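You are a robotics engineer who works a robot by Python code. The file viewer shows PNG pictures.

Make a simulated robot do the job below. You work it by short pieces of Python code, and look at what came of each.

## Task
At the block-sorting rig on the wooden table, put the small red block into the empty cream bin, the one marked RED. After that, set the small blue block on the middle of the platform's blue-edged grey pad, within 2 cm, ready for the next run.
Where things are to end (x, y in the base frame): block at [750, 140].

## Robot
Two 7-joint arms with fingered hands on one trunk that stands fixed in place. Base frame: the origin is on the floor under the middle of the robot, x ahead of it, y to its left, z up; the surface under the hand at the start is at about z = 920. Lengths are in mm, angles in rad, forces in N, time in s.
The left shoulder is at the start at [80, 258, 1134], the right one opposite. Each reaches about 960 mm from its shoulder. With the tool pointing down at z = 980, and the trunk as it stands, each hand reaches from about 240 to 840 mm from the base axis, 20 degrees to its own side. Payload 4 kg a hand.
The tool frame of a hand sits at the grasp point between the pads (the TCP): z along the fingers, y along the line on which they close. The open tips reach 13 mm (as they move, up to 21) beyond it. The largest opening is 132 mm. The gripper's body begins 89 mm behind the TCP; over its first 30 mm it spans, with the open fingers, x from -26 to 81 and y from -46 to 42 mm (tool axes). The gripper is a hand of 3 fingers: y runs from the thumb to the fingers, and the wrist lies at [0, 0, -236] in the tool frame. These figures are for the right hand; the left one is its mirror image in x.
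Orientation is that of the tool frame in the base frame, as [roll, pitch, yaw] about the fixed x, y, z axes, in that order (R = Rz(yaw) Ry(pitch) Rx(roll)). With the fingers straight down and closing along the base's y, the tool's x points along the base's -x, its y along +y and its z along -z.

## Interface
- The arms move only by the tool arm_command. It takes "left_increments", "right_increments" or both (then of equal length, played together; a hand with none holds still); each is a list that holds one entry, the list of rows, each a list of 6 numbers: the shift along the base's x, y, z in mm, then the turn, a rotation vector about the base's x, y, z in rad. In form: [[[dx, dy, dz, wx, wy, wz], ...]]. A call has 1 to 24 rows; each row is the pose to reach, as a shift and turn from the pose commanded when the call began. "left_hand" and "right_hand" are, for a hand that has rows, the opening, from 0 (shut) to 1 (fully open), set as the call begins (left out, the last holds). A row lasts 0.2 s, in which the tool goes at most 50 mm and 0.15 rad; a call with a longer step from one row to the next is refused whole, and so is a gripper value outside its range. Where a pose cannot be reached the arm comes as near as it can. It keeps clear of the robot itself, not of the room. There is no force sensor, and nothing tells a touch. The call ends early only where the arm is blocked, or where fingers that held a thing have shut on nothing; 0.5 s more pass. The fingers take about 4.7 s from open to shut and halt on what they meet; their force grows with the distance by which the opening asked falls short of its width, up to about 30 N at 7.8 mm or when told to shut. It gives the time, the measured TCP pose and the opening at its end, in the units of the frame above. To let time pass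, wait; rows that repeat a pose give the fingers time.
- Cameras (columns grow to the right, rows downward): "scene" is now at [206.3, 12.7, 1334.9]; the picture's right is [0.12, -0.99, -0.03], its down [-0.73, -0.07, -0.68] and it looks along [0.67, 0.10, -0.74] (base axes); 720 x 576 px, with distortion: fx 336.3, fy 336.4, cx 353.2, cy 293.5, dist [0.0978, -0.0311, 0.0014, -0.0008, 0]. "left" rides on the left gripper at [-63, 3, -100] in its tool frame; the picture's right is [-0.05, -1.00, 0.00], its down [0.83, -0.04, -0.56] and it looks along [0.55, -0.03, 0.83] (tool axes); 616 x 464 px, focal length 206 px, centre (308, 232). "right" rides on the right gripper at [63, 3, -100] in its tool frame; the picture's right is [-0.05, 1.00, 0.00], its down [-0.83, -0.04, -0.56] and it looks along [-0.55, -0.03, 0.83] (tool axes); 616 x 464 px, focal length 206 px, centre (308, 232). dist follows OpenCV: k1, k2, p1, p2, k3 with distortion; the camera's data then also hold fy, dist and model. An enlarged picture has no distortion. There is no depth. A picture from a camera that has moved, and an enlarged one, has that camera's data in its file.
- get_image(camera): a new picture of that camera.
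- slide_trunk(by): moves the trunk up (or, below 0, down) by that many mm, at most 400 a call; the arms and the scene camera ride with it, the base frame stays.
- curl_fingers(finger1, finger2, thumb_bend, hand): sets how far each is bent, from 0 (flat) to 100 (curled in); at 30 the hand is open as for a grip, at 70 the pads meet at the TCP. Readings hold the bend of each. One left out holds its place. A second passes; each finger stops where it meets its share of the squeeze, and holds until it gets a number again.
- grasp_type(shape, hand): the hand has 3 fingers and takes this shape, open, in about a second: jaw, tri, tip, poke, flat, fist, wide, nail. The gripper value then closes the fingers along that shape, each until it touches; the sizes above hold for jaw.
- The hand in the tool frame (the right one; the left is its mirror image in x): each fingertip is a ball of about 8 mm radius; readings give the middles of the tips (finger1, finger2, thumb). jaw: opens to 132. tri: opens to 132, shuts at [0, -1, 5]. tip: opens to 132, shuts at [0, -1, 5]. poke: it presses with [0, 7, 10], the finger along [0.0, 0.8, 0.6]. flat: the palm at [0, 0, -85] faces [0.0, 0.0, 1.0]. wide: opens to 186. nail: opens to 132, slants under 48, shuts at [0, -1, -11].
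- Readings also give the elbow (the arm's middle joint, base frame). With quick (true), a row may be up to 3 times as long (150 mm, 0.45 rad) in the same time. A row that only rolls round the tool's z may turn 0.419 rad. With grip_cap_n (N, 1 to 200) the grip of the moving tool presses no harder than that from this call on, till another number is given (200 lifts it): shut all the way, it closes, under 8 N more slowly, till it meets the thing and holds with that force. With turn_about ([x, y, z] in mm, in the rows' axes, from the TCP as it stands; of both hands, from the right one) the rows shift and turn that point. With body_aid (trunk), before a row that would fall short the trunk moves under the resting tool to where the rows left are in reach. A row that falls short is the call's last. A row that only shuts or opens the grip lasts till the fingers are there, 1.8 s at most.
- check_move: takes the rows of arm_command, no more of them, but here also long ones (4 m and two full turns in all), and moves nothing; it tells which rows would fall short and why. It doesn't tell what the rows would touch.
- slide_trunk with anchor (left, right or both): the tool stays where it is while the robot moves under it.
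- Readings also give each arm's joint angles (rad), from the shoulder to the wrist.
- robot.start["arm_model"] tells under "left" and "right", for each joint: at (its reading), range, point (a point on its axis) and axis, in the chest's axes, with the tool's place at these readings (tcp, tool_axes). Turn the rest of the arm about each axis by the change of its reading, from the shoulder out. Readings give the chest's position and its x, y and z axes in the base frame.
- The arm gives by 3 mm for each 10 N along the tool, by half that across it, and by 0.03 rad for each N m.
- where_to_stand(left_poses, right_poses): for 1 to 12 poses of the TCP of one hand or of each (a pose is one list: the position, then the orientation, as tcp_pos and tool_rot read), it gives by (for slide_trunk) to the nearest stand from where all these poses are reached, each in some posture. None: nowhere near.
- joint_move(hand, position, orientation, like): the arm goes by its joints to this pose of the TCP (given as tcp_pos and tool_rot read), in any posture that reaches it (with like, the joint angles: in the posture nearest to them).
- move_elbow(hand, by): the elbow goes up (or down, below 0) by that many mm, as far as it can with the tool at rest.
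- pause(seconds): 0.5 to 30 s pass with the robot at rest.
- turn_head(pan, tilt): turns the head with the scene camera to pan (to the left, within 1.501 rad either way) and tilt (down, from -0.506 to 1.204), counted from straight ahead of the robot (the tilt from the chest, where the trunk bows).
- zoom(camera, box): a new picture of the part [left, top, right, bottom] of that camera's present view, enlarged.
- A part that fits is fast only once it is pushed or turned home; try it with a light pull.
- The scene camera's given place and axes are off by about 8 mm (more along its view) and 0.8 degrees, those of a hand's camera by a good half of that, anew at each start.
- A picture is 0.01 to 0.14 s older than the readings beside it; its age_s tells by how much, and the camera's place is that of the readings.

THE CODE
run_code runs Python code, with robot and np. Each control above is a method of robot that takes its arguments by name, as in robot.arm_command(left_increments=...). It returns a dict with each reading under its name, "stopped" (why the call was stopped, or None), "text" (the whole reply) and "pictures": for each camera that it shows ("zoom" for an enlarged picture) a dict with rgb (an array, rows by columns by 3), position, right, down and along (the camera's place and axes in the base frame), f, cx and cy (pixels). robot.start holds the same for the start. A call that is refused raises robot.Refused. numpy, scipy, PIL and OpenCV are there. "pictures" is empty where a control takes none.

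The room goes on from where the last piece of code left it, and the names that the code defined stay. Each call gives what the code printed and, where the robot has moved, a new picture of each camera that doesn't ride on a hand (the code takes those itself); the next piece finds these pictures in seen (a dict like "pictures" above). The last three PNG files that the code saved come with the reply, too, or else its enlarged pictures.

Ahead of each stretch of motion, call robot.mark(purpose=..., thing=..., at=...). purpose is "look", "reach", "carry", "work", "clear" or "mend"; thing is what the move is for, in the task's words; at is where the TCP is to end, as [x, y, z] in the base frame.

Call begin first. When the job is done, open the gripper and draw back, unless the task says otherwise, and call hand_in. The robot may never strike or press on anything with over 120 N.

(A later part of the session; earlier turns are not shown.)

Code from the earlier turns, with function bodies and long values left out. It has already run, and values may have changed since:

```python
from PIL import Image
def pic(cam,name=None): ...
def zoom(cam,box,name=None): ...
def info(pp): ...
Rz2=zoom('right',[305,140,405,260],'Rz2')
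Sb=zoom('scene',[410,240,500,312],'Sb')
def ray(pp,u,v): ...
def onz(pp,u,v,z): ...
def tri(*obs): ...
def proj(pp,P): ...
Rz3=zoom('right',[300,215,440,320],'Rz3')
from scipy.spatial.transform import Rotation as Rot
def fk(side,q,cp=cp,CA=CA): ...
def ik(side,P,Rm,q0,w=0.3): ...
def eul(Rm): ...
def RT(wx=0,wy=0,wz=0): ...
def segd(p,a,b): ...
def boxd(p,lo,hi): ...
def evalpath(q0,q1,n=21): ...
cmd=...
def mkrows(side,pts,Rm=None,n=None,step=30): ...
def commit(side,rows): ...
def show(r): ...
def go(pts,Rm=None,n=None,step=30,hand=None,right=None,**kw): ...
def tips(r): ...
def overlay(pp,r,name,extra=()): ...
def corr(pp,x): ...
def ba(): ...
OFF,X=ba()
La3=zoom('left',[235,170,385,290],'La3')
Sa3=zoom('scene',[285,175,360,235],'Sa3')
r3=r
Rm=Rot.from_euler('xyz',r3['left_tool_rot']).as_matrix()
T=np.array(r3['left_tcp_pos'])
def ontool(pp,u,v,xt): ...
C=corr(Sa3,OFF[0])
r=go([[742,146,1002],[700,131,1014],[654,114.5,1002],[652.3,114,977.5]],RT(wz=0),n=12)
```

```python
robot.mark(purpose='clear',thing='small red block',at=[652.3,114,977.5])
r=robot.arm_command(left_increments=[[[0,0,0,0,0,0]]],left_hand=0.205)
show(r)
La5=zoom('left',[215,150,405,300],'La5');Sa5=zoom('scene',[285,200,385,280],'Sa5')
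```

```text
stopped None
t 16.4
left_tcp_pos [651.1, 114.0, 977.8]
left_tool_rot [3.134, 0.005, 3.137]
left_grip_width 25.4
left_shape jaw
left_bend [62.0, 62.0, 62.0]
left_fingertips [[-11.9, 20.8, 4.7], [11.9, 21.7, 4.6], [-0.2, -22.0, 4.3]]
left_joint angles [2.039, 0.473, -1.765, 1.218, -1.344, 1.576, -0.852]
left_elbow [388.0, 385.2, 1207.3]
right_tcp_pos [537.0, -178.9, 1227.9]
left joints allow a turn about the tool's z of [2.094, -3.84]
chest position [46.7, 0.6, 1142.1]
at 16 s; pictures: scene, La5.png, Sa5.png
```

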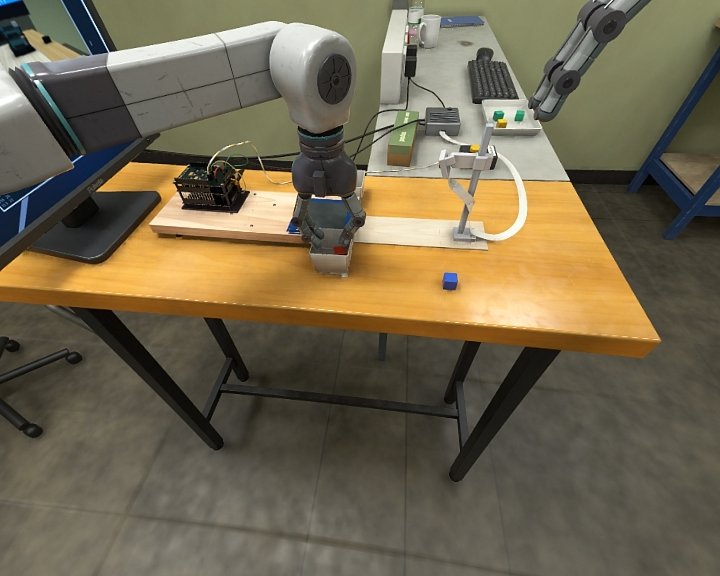

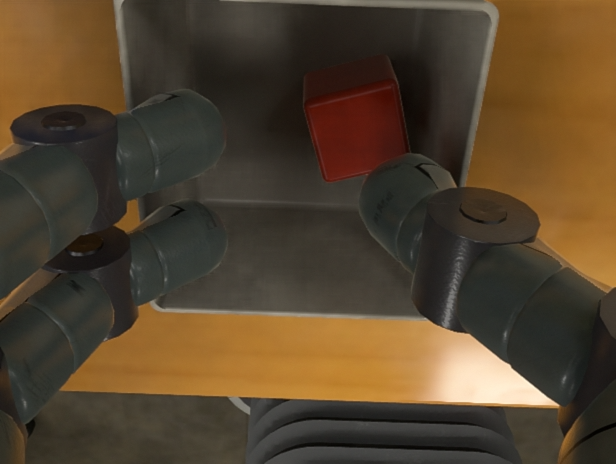

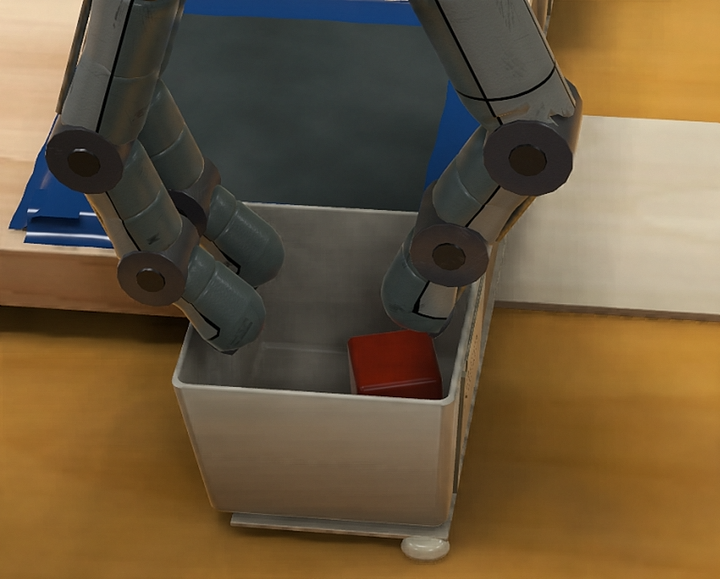

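```python
robot.mark(purpose='clear',thing='small red block',at=[643,85,1008])
cmd['right'][0]=np.array(r['right_tcp_pos'],float)
r=go([[651.5,113,998],[643,85,1008]],n=5,right=[[520,-295,1222]])
R1=pic('right','R1');info(R1)
```

```text
stopped None
t 18.6
left_tcp_pos [640.6, 84.5, 1007.4]
left_tool_rot [3.134, 0.005, 3.137]
left_grip_width 25.9
left_shape jaw
left_bend [62.0, 62.0, 62.0]
left_fingertips [[-11.9, 20.8, 4.7], [11.9, 21.7, 4.6], [-0.2, -22.0, 4.3]]
left_joint angles [2.072, 0.415, -1.742, 1.199, -1.318, 1.616, -0.81]
left_elbow [388.9, 367.0, 1223.5]
right_tcp_pos [517.3, -295.2, 1221.9]
left joints allow a turn about the tool's z of [2.094, -3.84]
chest position [46.2, -1.5, 1141.4]
cmd [ 643.   85. 1008.]
{'position': array([ 453.9, -291.8, 1322.1]), 'right': array([0.05, 1.  , 0.  ]), 'down': array([ 0.83, -0.05,  0.55]), 'along': array([ 0.55, -0.03, -0.83]), 'f': 205.9, 'cx': 308.0, 'cy': 232.0, 'age_s': 0.048} (464, 616, 3)
at 19 s; pictures: scene, R1.png
```

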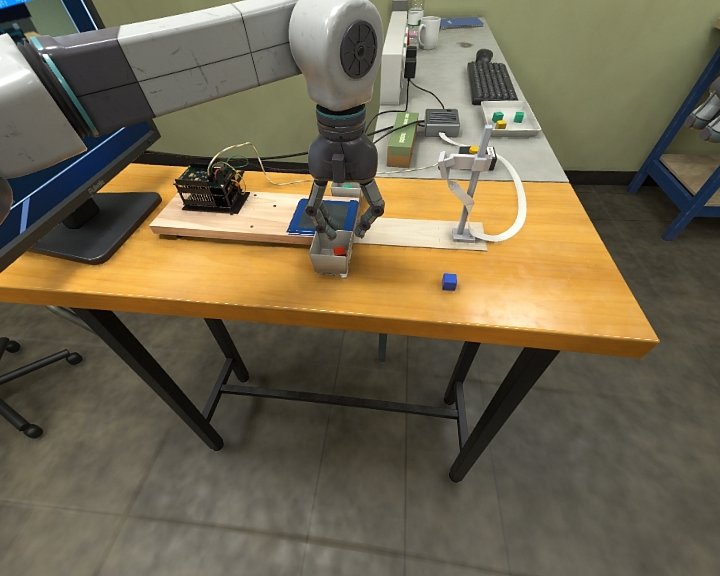

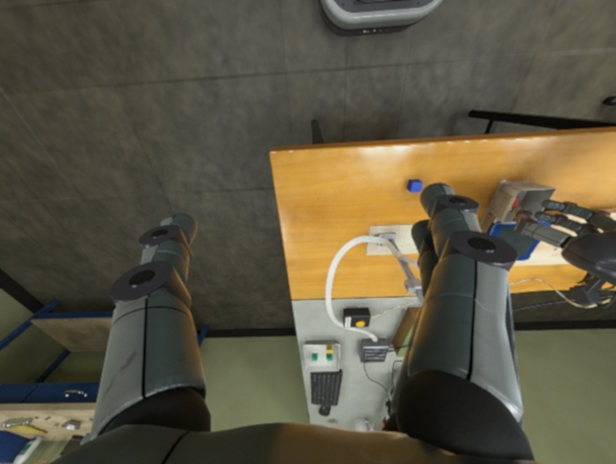

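```python
Rl=zoom('right',[475,170,555,230]);Image.fromarray(Rl['rgb']).rotate(180).save('Rl.png')
Rh=zoom('right',[496,220,616,320],'Rh')
Sp=zoom('scene',[425,135,505,215],'Sp')
r5=r
```

```text
at 19 s; pictures: Rl.png, Rh.png, Sp.png
```

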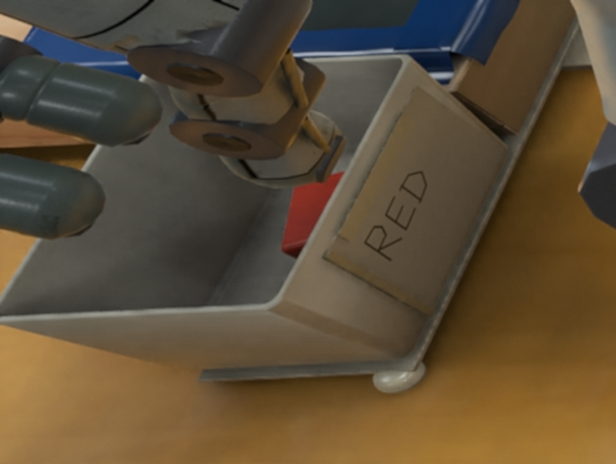

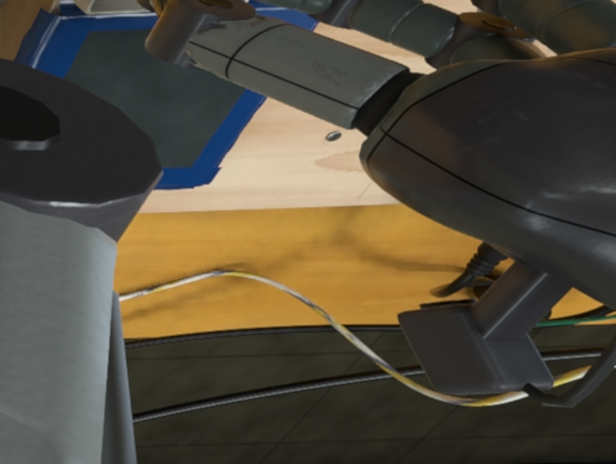

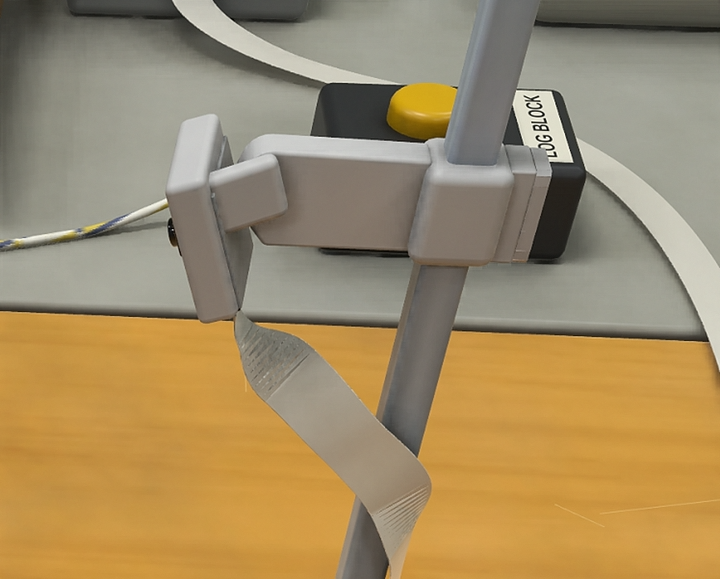

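```python
T=np.array(r5['left_tcp_pos']);C=corr(Rh,OFF[2])
for u,v in ((398,314),(436,392),(500,396),(553,387),(548,404),(575,405),(616,365)):
    o,d=ray(C,u,v);print([(o+d*(T[1]+dy-o[1])/d[1]-T).round() for dy in (-18,3,24)])
S=corr(Sp,OFF[0]);Q=corr(Rz3,OFF[2])
print(tri((S,165,192),(Q,387,263)),tri((S,208,186),(Q,366,264)),tri((S,236,320),(Q,316,215)),tri((S,200,322),(Q,333,211)))
Rb=zoom('right',[394,170,434,200],'Rb')
Sb_c=corr(Sb,OFF[0]);c=[onz(Sb_c,u,v,940) for u,v in ((286,332),(389,338),(381,267),(281,261))];print(c,np.mean(c,0))
Q=corr(Rz2,OFF[2]);c=[onz(Q,u,v,940) for u,v in ((292,137),(334,134),(331,173),(290,175))];print(c,np.mean(c,0))
```

```text
[array([ 61., -18., 113.]), array([ 75.,   3., 102.]), array([90., 24., 90.])]
[array([ 74., -18., 132.]), array([ 89.,   3., 121.]), array([104.,  24., 111.])]
[array([ 62., -18., 142.]), array([ 77.,   3., 131.]), array([ 92.,  24., 121.])]
[array([ 51., -18., 147.]), array([ 65.,   3., 137.]), array([ 79.,  24., 128.])]
[array([ 56., -18., 149.]), array([ 70.,   3., 139.]), array([ 84.,  24., 130.])]
[array([ 52., -18., 152.]), array([ 66.,   3., 143.]), array([ 80.,  24., 133.])]
[array([ 36., -18., 152.]), array([ 49.,   3., 142.]), array([ 62.,  24., 133.])]
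(array([ 736.46,  -51.55, 1073.76]), [0.40323442725055775, 0.40323442725063063]) (array([ 734.44,  -60.37, 1076.16]), [0.7205146187612533, 0.7205146187611841]) (array([ 736.67,  -71.58, 1044.7 ]), [0.016099366726234514, 0.016099366726171894]) (array([ 736.3 ,  -64.03, 1043.64]), [0.45462008800591075, 0.45462008800582027])
[array([605.38, -78.75, 940.  ]), array([605.74, -99.14, 940.  ]), array([626.33, -99.17, 940.  ]), array([626.08, -78.89, 940.  ])] [615.88 -88.99 940.  ]
[array([606.66, -99.47, 940.  ]), array([606.26, -79.03, 940.  ]), array([626.2 , -78.73, 940.  ]), array([626.15, -99.28, 940.  ])] [616.32 -89.13 940.  ]
at 19 s; pictures: Rb.png
```

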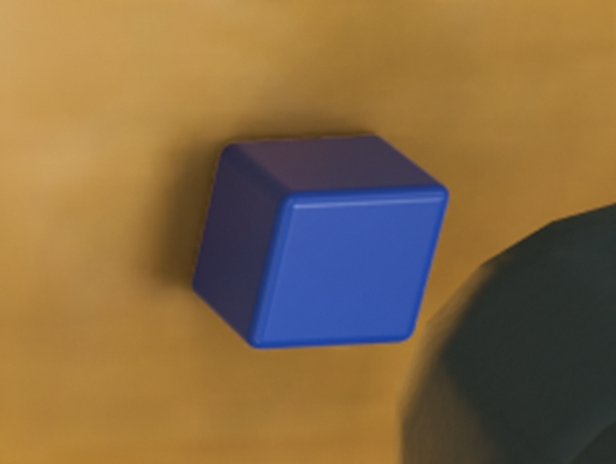

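```python
robot.mark(purpose='reach',thing='small blue block',at=[616.2,-88.5,936.5])
r=go([[622,0,1005],[617.5,-75,985],[617.5,-88,963]],RT(wz=0.008),n=9,hand=0.34)
if r:
    r6=r
    La6=zoom('left',[215,130,405,280],'La6');Sa6=zoom('scene',[405,235,505,315],'Sa6')
    overlay(corr(La6,OFF[1]),r,'La6',[X['bluetop']]);overlay(corr(Sa6,OFF[0]),r,'Sa6',[X['bluetop']])
```

```text
stopped None
t 20.8
left_tcp_pos [615.7, -89.5, 961.4]
left_tool_rot [3.132, 0.003, -3.14]
left_grip_width 44.0
left_shape jaw
left_bend [57.0, 57.0, 57.0]
left_fingertips [[-11.8, 29.9, 5.4], [11.8, 30.2, 5.4], [0.3, -31.7, 5.0]]
left_joint angles [1.984, 0.003, -1.731, 0.946, -1.325, 1.564, -0.642]
left_elbow [411.3, 226.0, 1200.2]
right_tcp_pos [517.4, -295.2, 1222.0]
left joints allow a turn about the tool's z of [2.269, -3.665]
chest position [46.3, -3.5, 1144.0]
cmd [617.5 -88.  963. ]
La6 [627.47 -59.53 956.32] 131.7 186.3 44.1
La6 [603.87 -59.27 956.25] 141.7 296.1 39.6
La6 [ 615.47 -121.15  956.1 ] 456.3 260.4 41.2
Sa6 [627.47 -59.53 956.32] 205.7 213.6 35.3
Sa6 [603.87 -59.27 956.25] 207.9 286.4 36.3
Sa6 [ 615.47 -121.15  956.1 ] 490.9 269.5 36.2
at 21 s; pictures: scene, La6.png, Sa6.png
```

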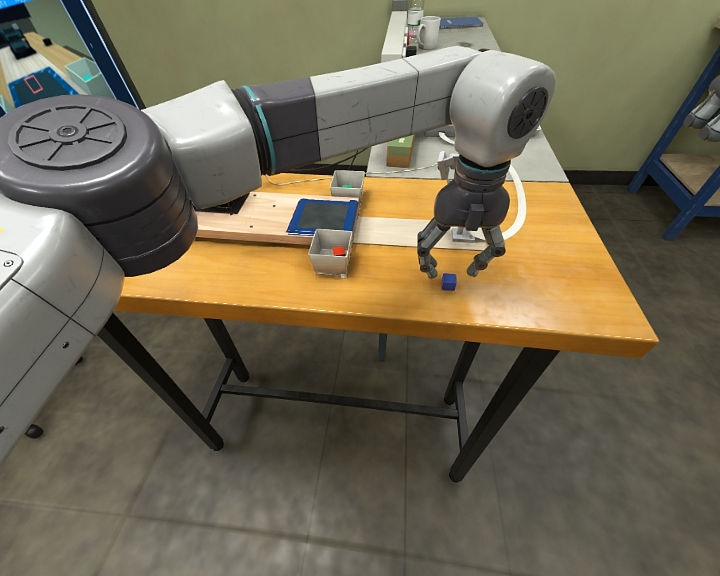

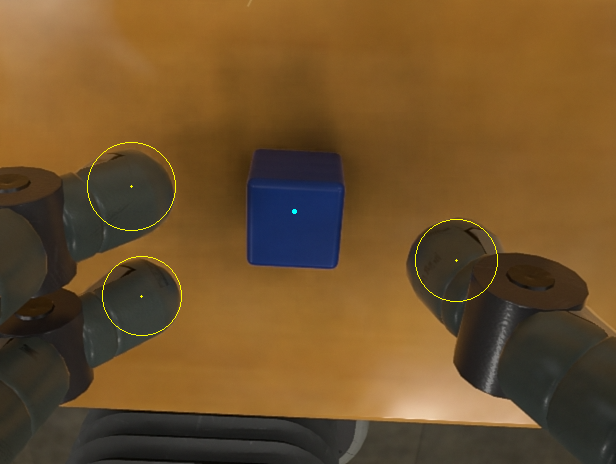

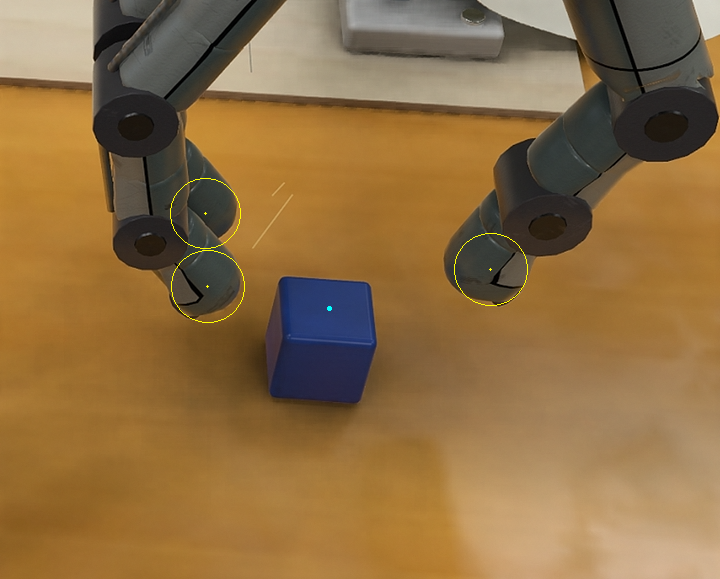

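```python
B,e=tri((corr(La6,OFF[1]),295,226),(corr(Sa6,OFF[0]),328,308));print(B,e)
B2,e=tri((corr(La6,OFF[1]),295,224),(corr(Sa6,OFF[0]),332,312));print(B2,e)
print(tri((corr(La6,OFF[1]),295,226),(corr(Sa6,OFF[0]),328,308),(corr(Rb,OFF[2]),350,268)))
```

```text
[614.38 -89.   941.93] [0.5785897385000878, 0.5785897385001109]
[614.25 -89.52 940.92] [0.03761626208352079, 0.03761626208352372]
(array([614.09, -88.94, 941.83]), [0.6410454220465576, 0.6151413705844614, 0.39653481215532166])
at 21 s; pictures: none, as the robot has not moved
```

```python
cmd['left'][0]=np.array(r6['left_tcp_pos'],float)
robot.mark(purpose='reach',thing='small blue block',at=[614.5,-88.6,937.5])
r=go([[614.5,-88.6,937.5]],None,n=3)
La7=zoom('left',[235,170,385,290],'La7')
if r and np.linalg.norm(np.array(r['left_tcp_pos'])-[614.5,-88.6,937.5])<2.2:
    r=robot.arm_command(left_increments=[[[0,0,0,0,0,0]]],left_hand=0.0,grip_cap_n=10);show(r)
r8=r
La8=zoom('left',[235,170,385,290],'La8');Sa8=zoom('scene',[412,250,487,310],'Sa8')
```

```text
stopped None
t 21.7
left_tcp_pos [614.6, -88.3, 939.0]
left_tool_rot [3.132, 0.003, -3.14]
left_grip_width 44.0
left_shape jaw
left_bend [57.0, 57.0, 57.0]
left_fingertips [[-11.8, 29.9, 5.4], [11.8, 30.2, 5.4], [0.3, -31.7, 5.0]]
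left_joint angles [1.955, 0.014, -1.745, 0.97, -1.342, 1.531, -0.632]
left_elbow [415.3, 230.8, 1187.4]
right_tcp_pos [517.3, -295.2, 1221.9]
left joints allow a turn about the tool's z of [2.269, -3.665]
chest position [46.2, -3.4, 1144.0]
cmd [614.5 -88.6 937.5]
stopped None
t 23.6
left_tcp_pos [614.6, -88.4, 939.4]
left_tool_rot [3.133, 0.003, -3.14]
left_grip_width 17.3
left_shape jaw
left_bend [65.0, 65.0, 65.0]
left_fingertips [[-12.4, 15.4, 5.3], [11.5, 15.5, 4.5], [0.5, -16.5, 4.2]]
left_joint angles [1.955, 0.014, -1.745, 0.97, -1.342, 1.531, -0.632]
left_elbow [415.3, 230.8, 1187.4]
right_tcp_pos [517.3, -295.2, 1222.0]
left joints allow a turn about the tool's z of [2.269, -3.665]
chest position [46.1, -3.4, 1144.0]
at 24 s; pictures: scene, La7.png, La8.png, Sa8.png
```

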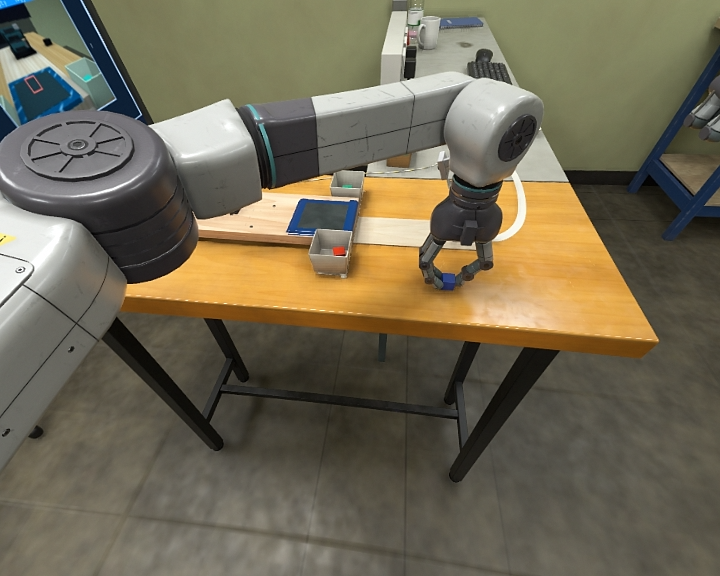

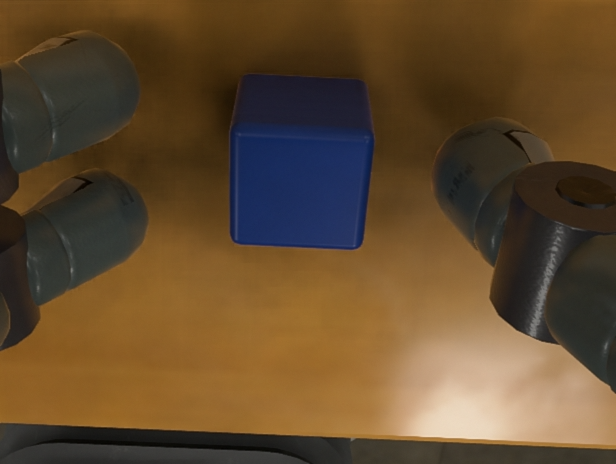

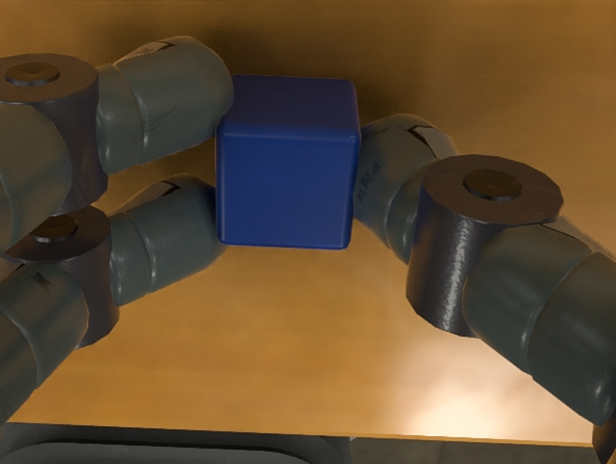

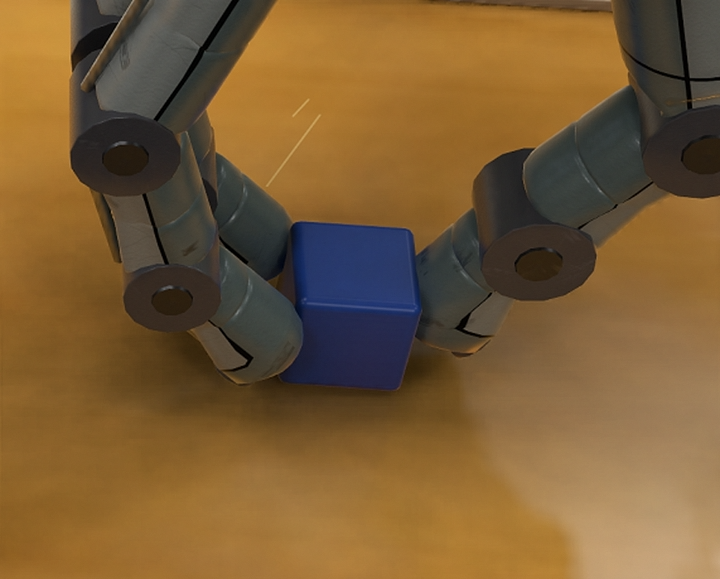

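```python
robot.mark(purpose='carry',thing='small blue block',at=[749,143.5,973.6])
r=go([[615,-84,968],[627,-12,1005],[680,75,1014],[741,137,1003],[748,143,980]],RT(wz=0.005),n=15)
if r:
    r9=r
    La9=zoom('left',[205,100,415,260],'La9');Sa9=zoom('scene',[285,175,365,239],'Sa9')
```

```text
stopped None
t 27.1
left_tcp_pos [749.9, 143.3, 980.8]
left_tool_rot [3.133, 0.003, -3.14]
left_grip_width 15.2
left_shape jaw
left_bend [68.0, 65.0, 66.0]
left_fingertips [[-12.5, 12.2, 3.6], [12.3, 16.6, 4.8], [-0.5, -14.9, 4.0]]
left_joint angles [1.977, 0.253, -1.765, 0.649, -1.354, 1.63, -1.185]
left_elbow [410.0, 312.0, 1193.7]
right_tcp_pos [517.8, -295.2, 1222.4]
left joints allow a turn about the tool's z of [1.745, -4.189]
chest position [46.6, -2.0, 1139.5]
cmd [748. 143. 980.]
at 27 s; pictures: scene, La9.png, Sa9.png
```

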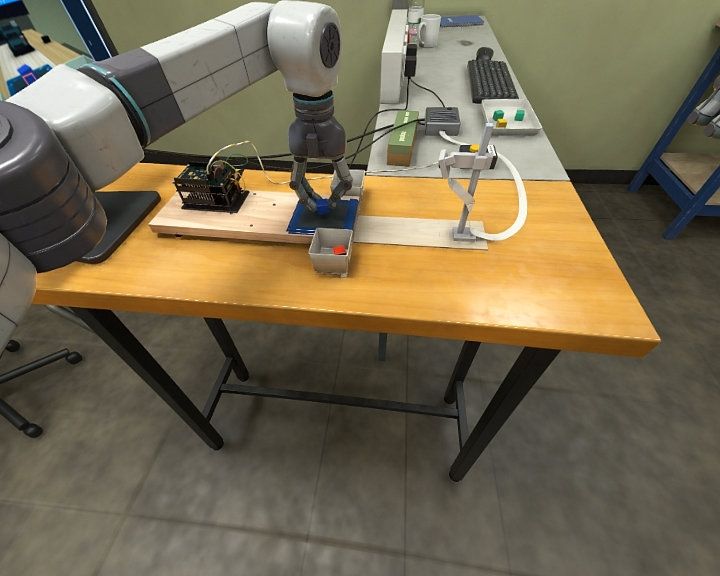

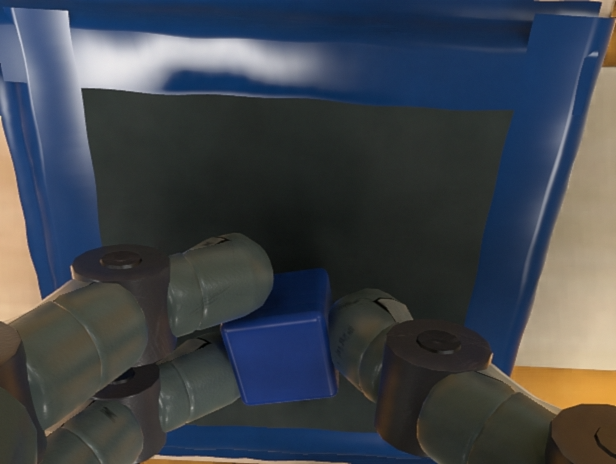

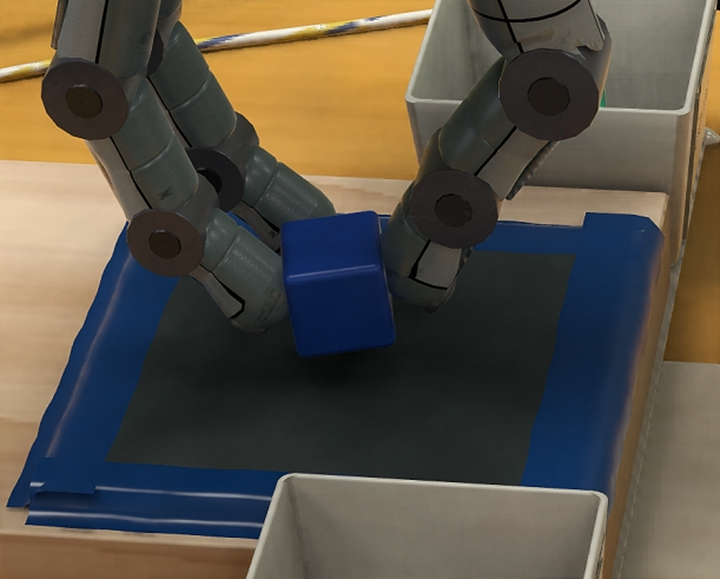

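```python
S=corr(Sa9,OFF[0]);Lc=corr(La9,OFF[1])
c=[tri((S,*a),(Lc,*b)) for a,b in (((280,222),(220,328)),((377,210),(322,313)),((382,268),(338,399)),((285,281),(244,405)))]
for x in c:print(x)
print(np.mean([x[0] for x in c],0))
```

```text
(array([752.95, 158.58, 984.18]), [0.8828477173018643, 0.8828477173018437])
(array([757.68, 139.03, 984.92]), [1.135472540843978, 1.1354725408440136])
(array([737.64, 134.36, 984.19]), [1.0328803206960004, 1.032880320696063])
(array([733.89, 154.  , 982.65]), [1.0129383797074032, 1.0129383797072968])
[745.54 146.49 983.98]
at 27 s; pictures: none, as the robot has not moved
```

```python
cmd['left'][0]=np.array(r9['left_tcp_pos'],float)
goal=cmd['left'][0]+[2.5,-2,-8.2]
robot.mark(purpose='carry',thing='small blue block',at=[float(x) for x in goal])
r=go([goal],None,n=3)
r10=r
La10=zoom('left',[205,100,415,260],'La10');Sa10=zoom('scene',[285,175,365,239],'Sa10')
```

```text
stopped None
t 28.5
left_tcp_pos [753.0, 141.4, 974.4]
left_tool_rot [3.133, 0.003, -3.14]
left_grip_width 14.3
left_shape jaw
left_bend [68.0, 65.0, 66.0]
left_fingertips [[-12.5, 12.2, 3.6], [12.2, 16.1, 4.5], [-0.5, -14.9, 4.0]]
left_joint angles [1.965, 0.243, -1.766, 0.634, -1.356, 1.62, -1.19]
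left_elbow [413.8, 309.9, 1186.8]
right_tcp_pos [517.7, -295.5, 1222.3]
left joints allow a turn about the tool's z of [1.745, -4.189]
chest position [46.4, -2.2, 1139.5]
cmd [752.4 141.3 972.6]
at 29 s; pictures: scene, La10.png, Sa10.png
```

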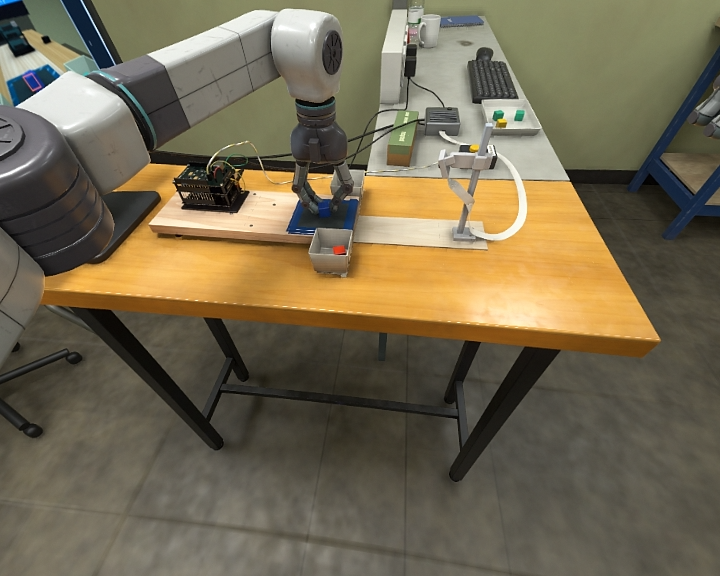

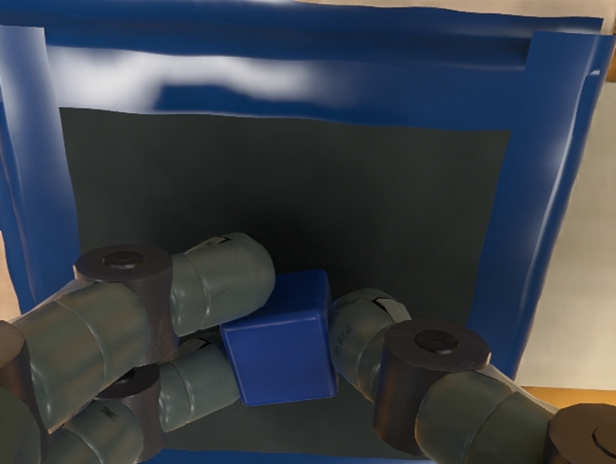

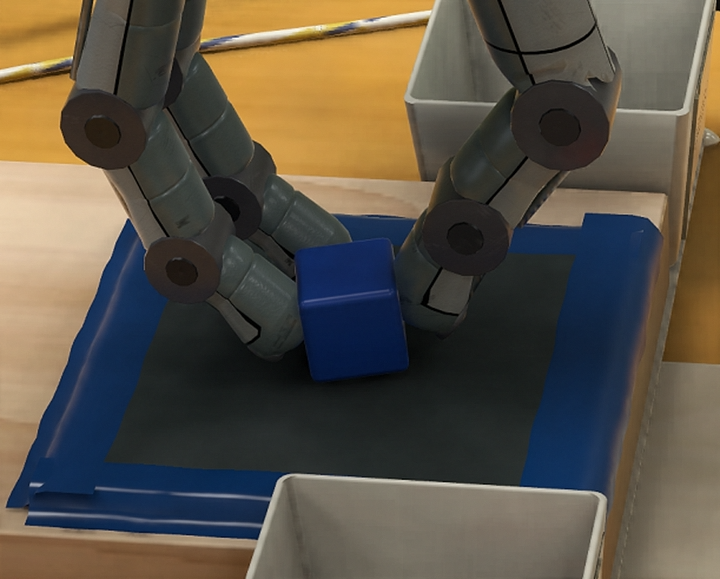

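```python
robot.mark(purpose='clear',thing='small blue block',at=[753,141.4,973.5])
rows=[[0,0,-1.0,0,0,0]]*5
r=robot.arm_command(left_increments=[rows],left_hand=0.36);commit('left',rows);show(r)
La11=zoom('left',[205,100,415,260],'La11');Sa11=zoom('scene',[285,175,365,239],'Sa11')
```

```text
stopped None
t 29.9
left_tcp_pos [752.8, 141.7, 971.7]
left_tool_rot [3.133, 0.003, -3.14]
left_grip_width 47.1
left_shape jaw
left_bend [56.0, 56.0, 55.0]
left_fingertips [[-11.8, 31.4, 4.5], [12.5, 31.9, 5.2], [0.0, -33.3, 3.8]]
left_joint angles [1.963, 0.248, -1.766, 0.641, -1.358, 1.616, -1.189]
left_elbow [413.3, 311.4, 1187.9]
right_tcp_pos [517.7, -295.2, 1222.4]
left joints allow a turn about the tool's z of [1.745, -4.189]
chest position [46.4, -2.0, 1139.5]
at 30 s; pictures: scene, La11.png, Sa11.png
```

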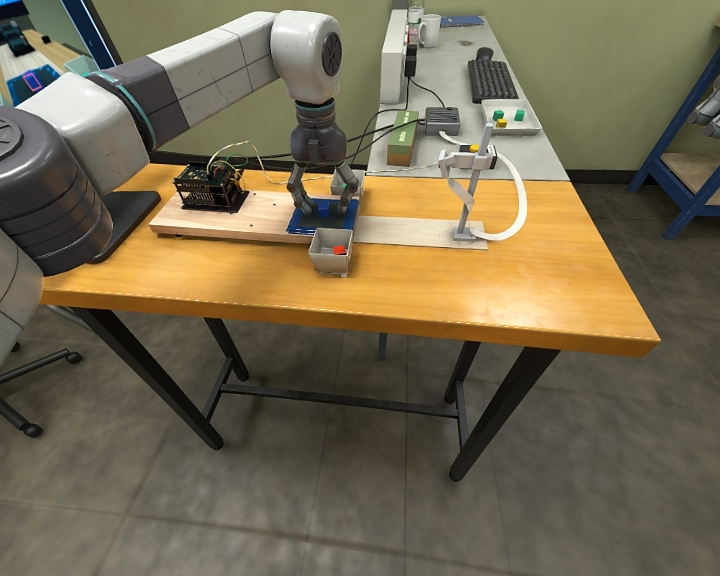

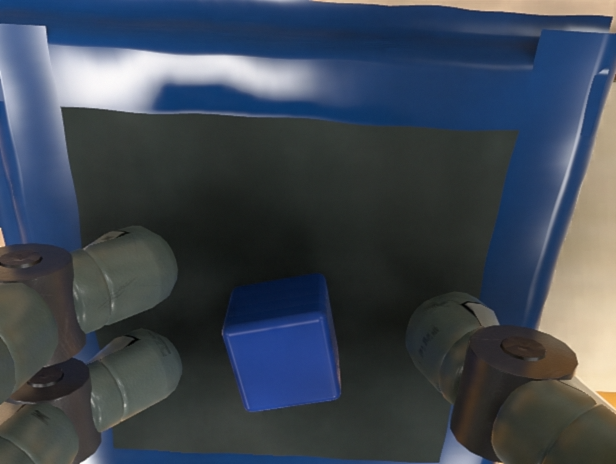

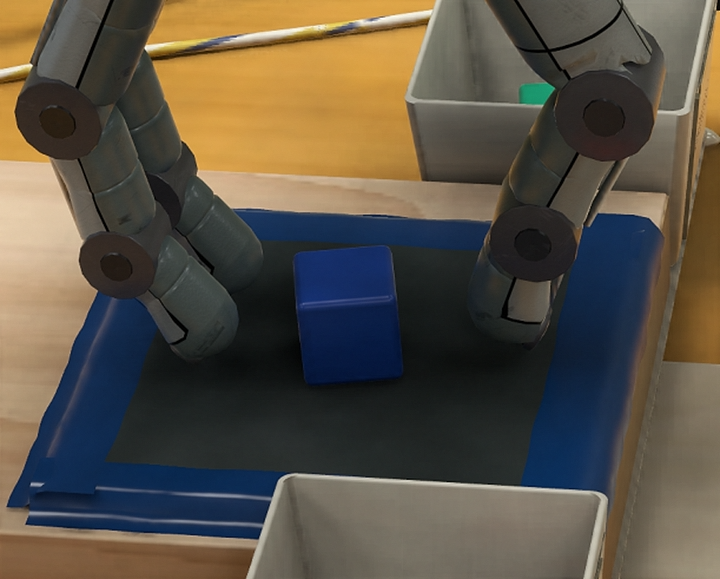

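```python
print('blue top',tri((corr(Sa11,OFF[0]),345,276),(corr(La11,OFF[1]),285,367)))
robot.mark(purpose='clear',thing='small blue block',at=[635,175,1110])
r=go([[750,142,1015],[710,153,1075],[635,175,1110]],None,n=10,hand=1.0)
Sf=zoom('scene',[270,160,400,290],'Sf')
Sg=zoom('scene',[400,120,560,300],'Sg')
```

```text
blue top (array([748.45, 145.13, 974.88]), [1.151811976154043, 1.1518119761541372])
stopped None
t 32.8
left_tcp_pos [634.2, 176.9, 1111.2]
left_tool_rot [3.133, 0.003, -3.14]
left_grip_width 132.2
left_shape jaw
left_bend [30.0, 30.0, 29.0]
left_fingertips [[-12.0, 74.2, 5.3], [11.4, 74.4, 5.7], [0.2, -74.3, 3.7]]
left_joint angles [2.218, 0.571, -1.702, 1.192, -1.281, 1.801, -0.939]
left_elbow [353.3, 414.9, 1256.3]
right_tcp_pos [517.1, -294.7, 1223.6]
left joints allow a turn about the tool's z of [1.92, -4.014]
chest position [46.7, -0.2, 1141.9]
cmd [ 635.  175. 1110.]
at 33 s; pictures: scene, Sf.png, Sg.png
```

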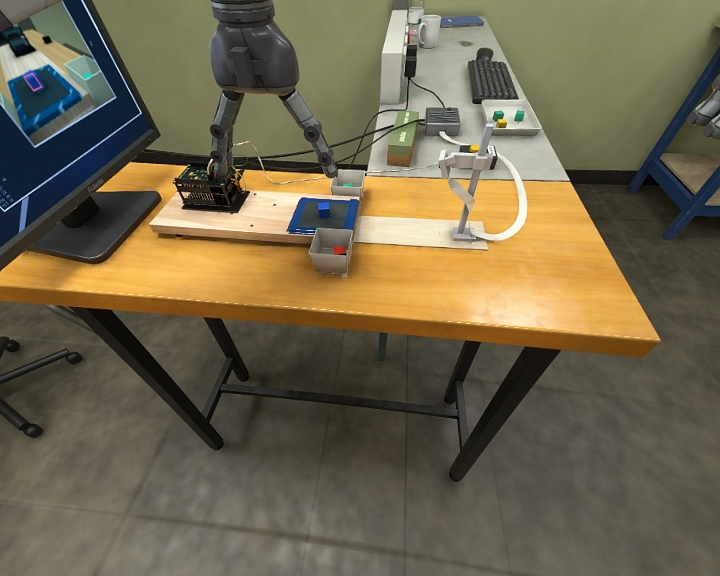

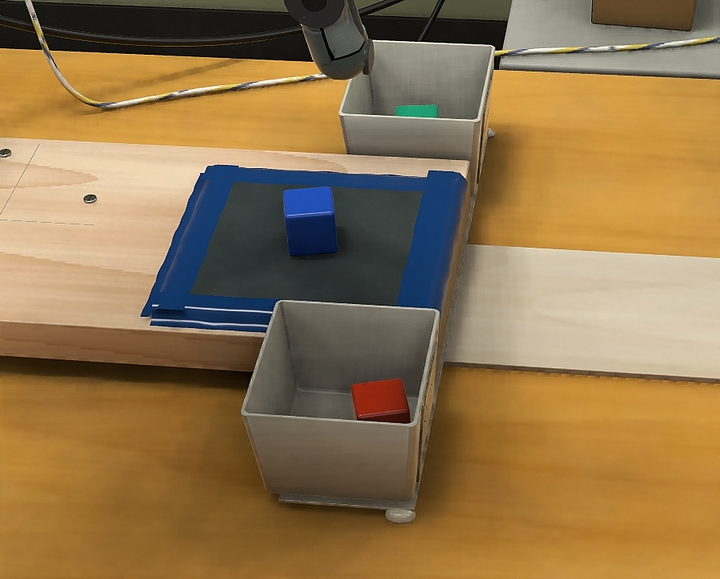

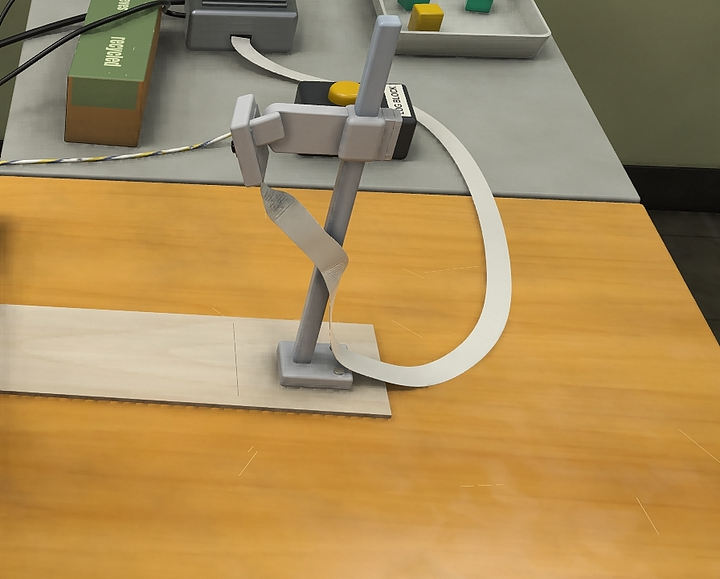

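Request:
hand_in()

```text
Handed in.
```

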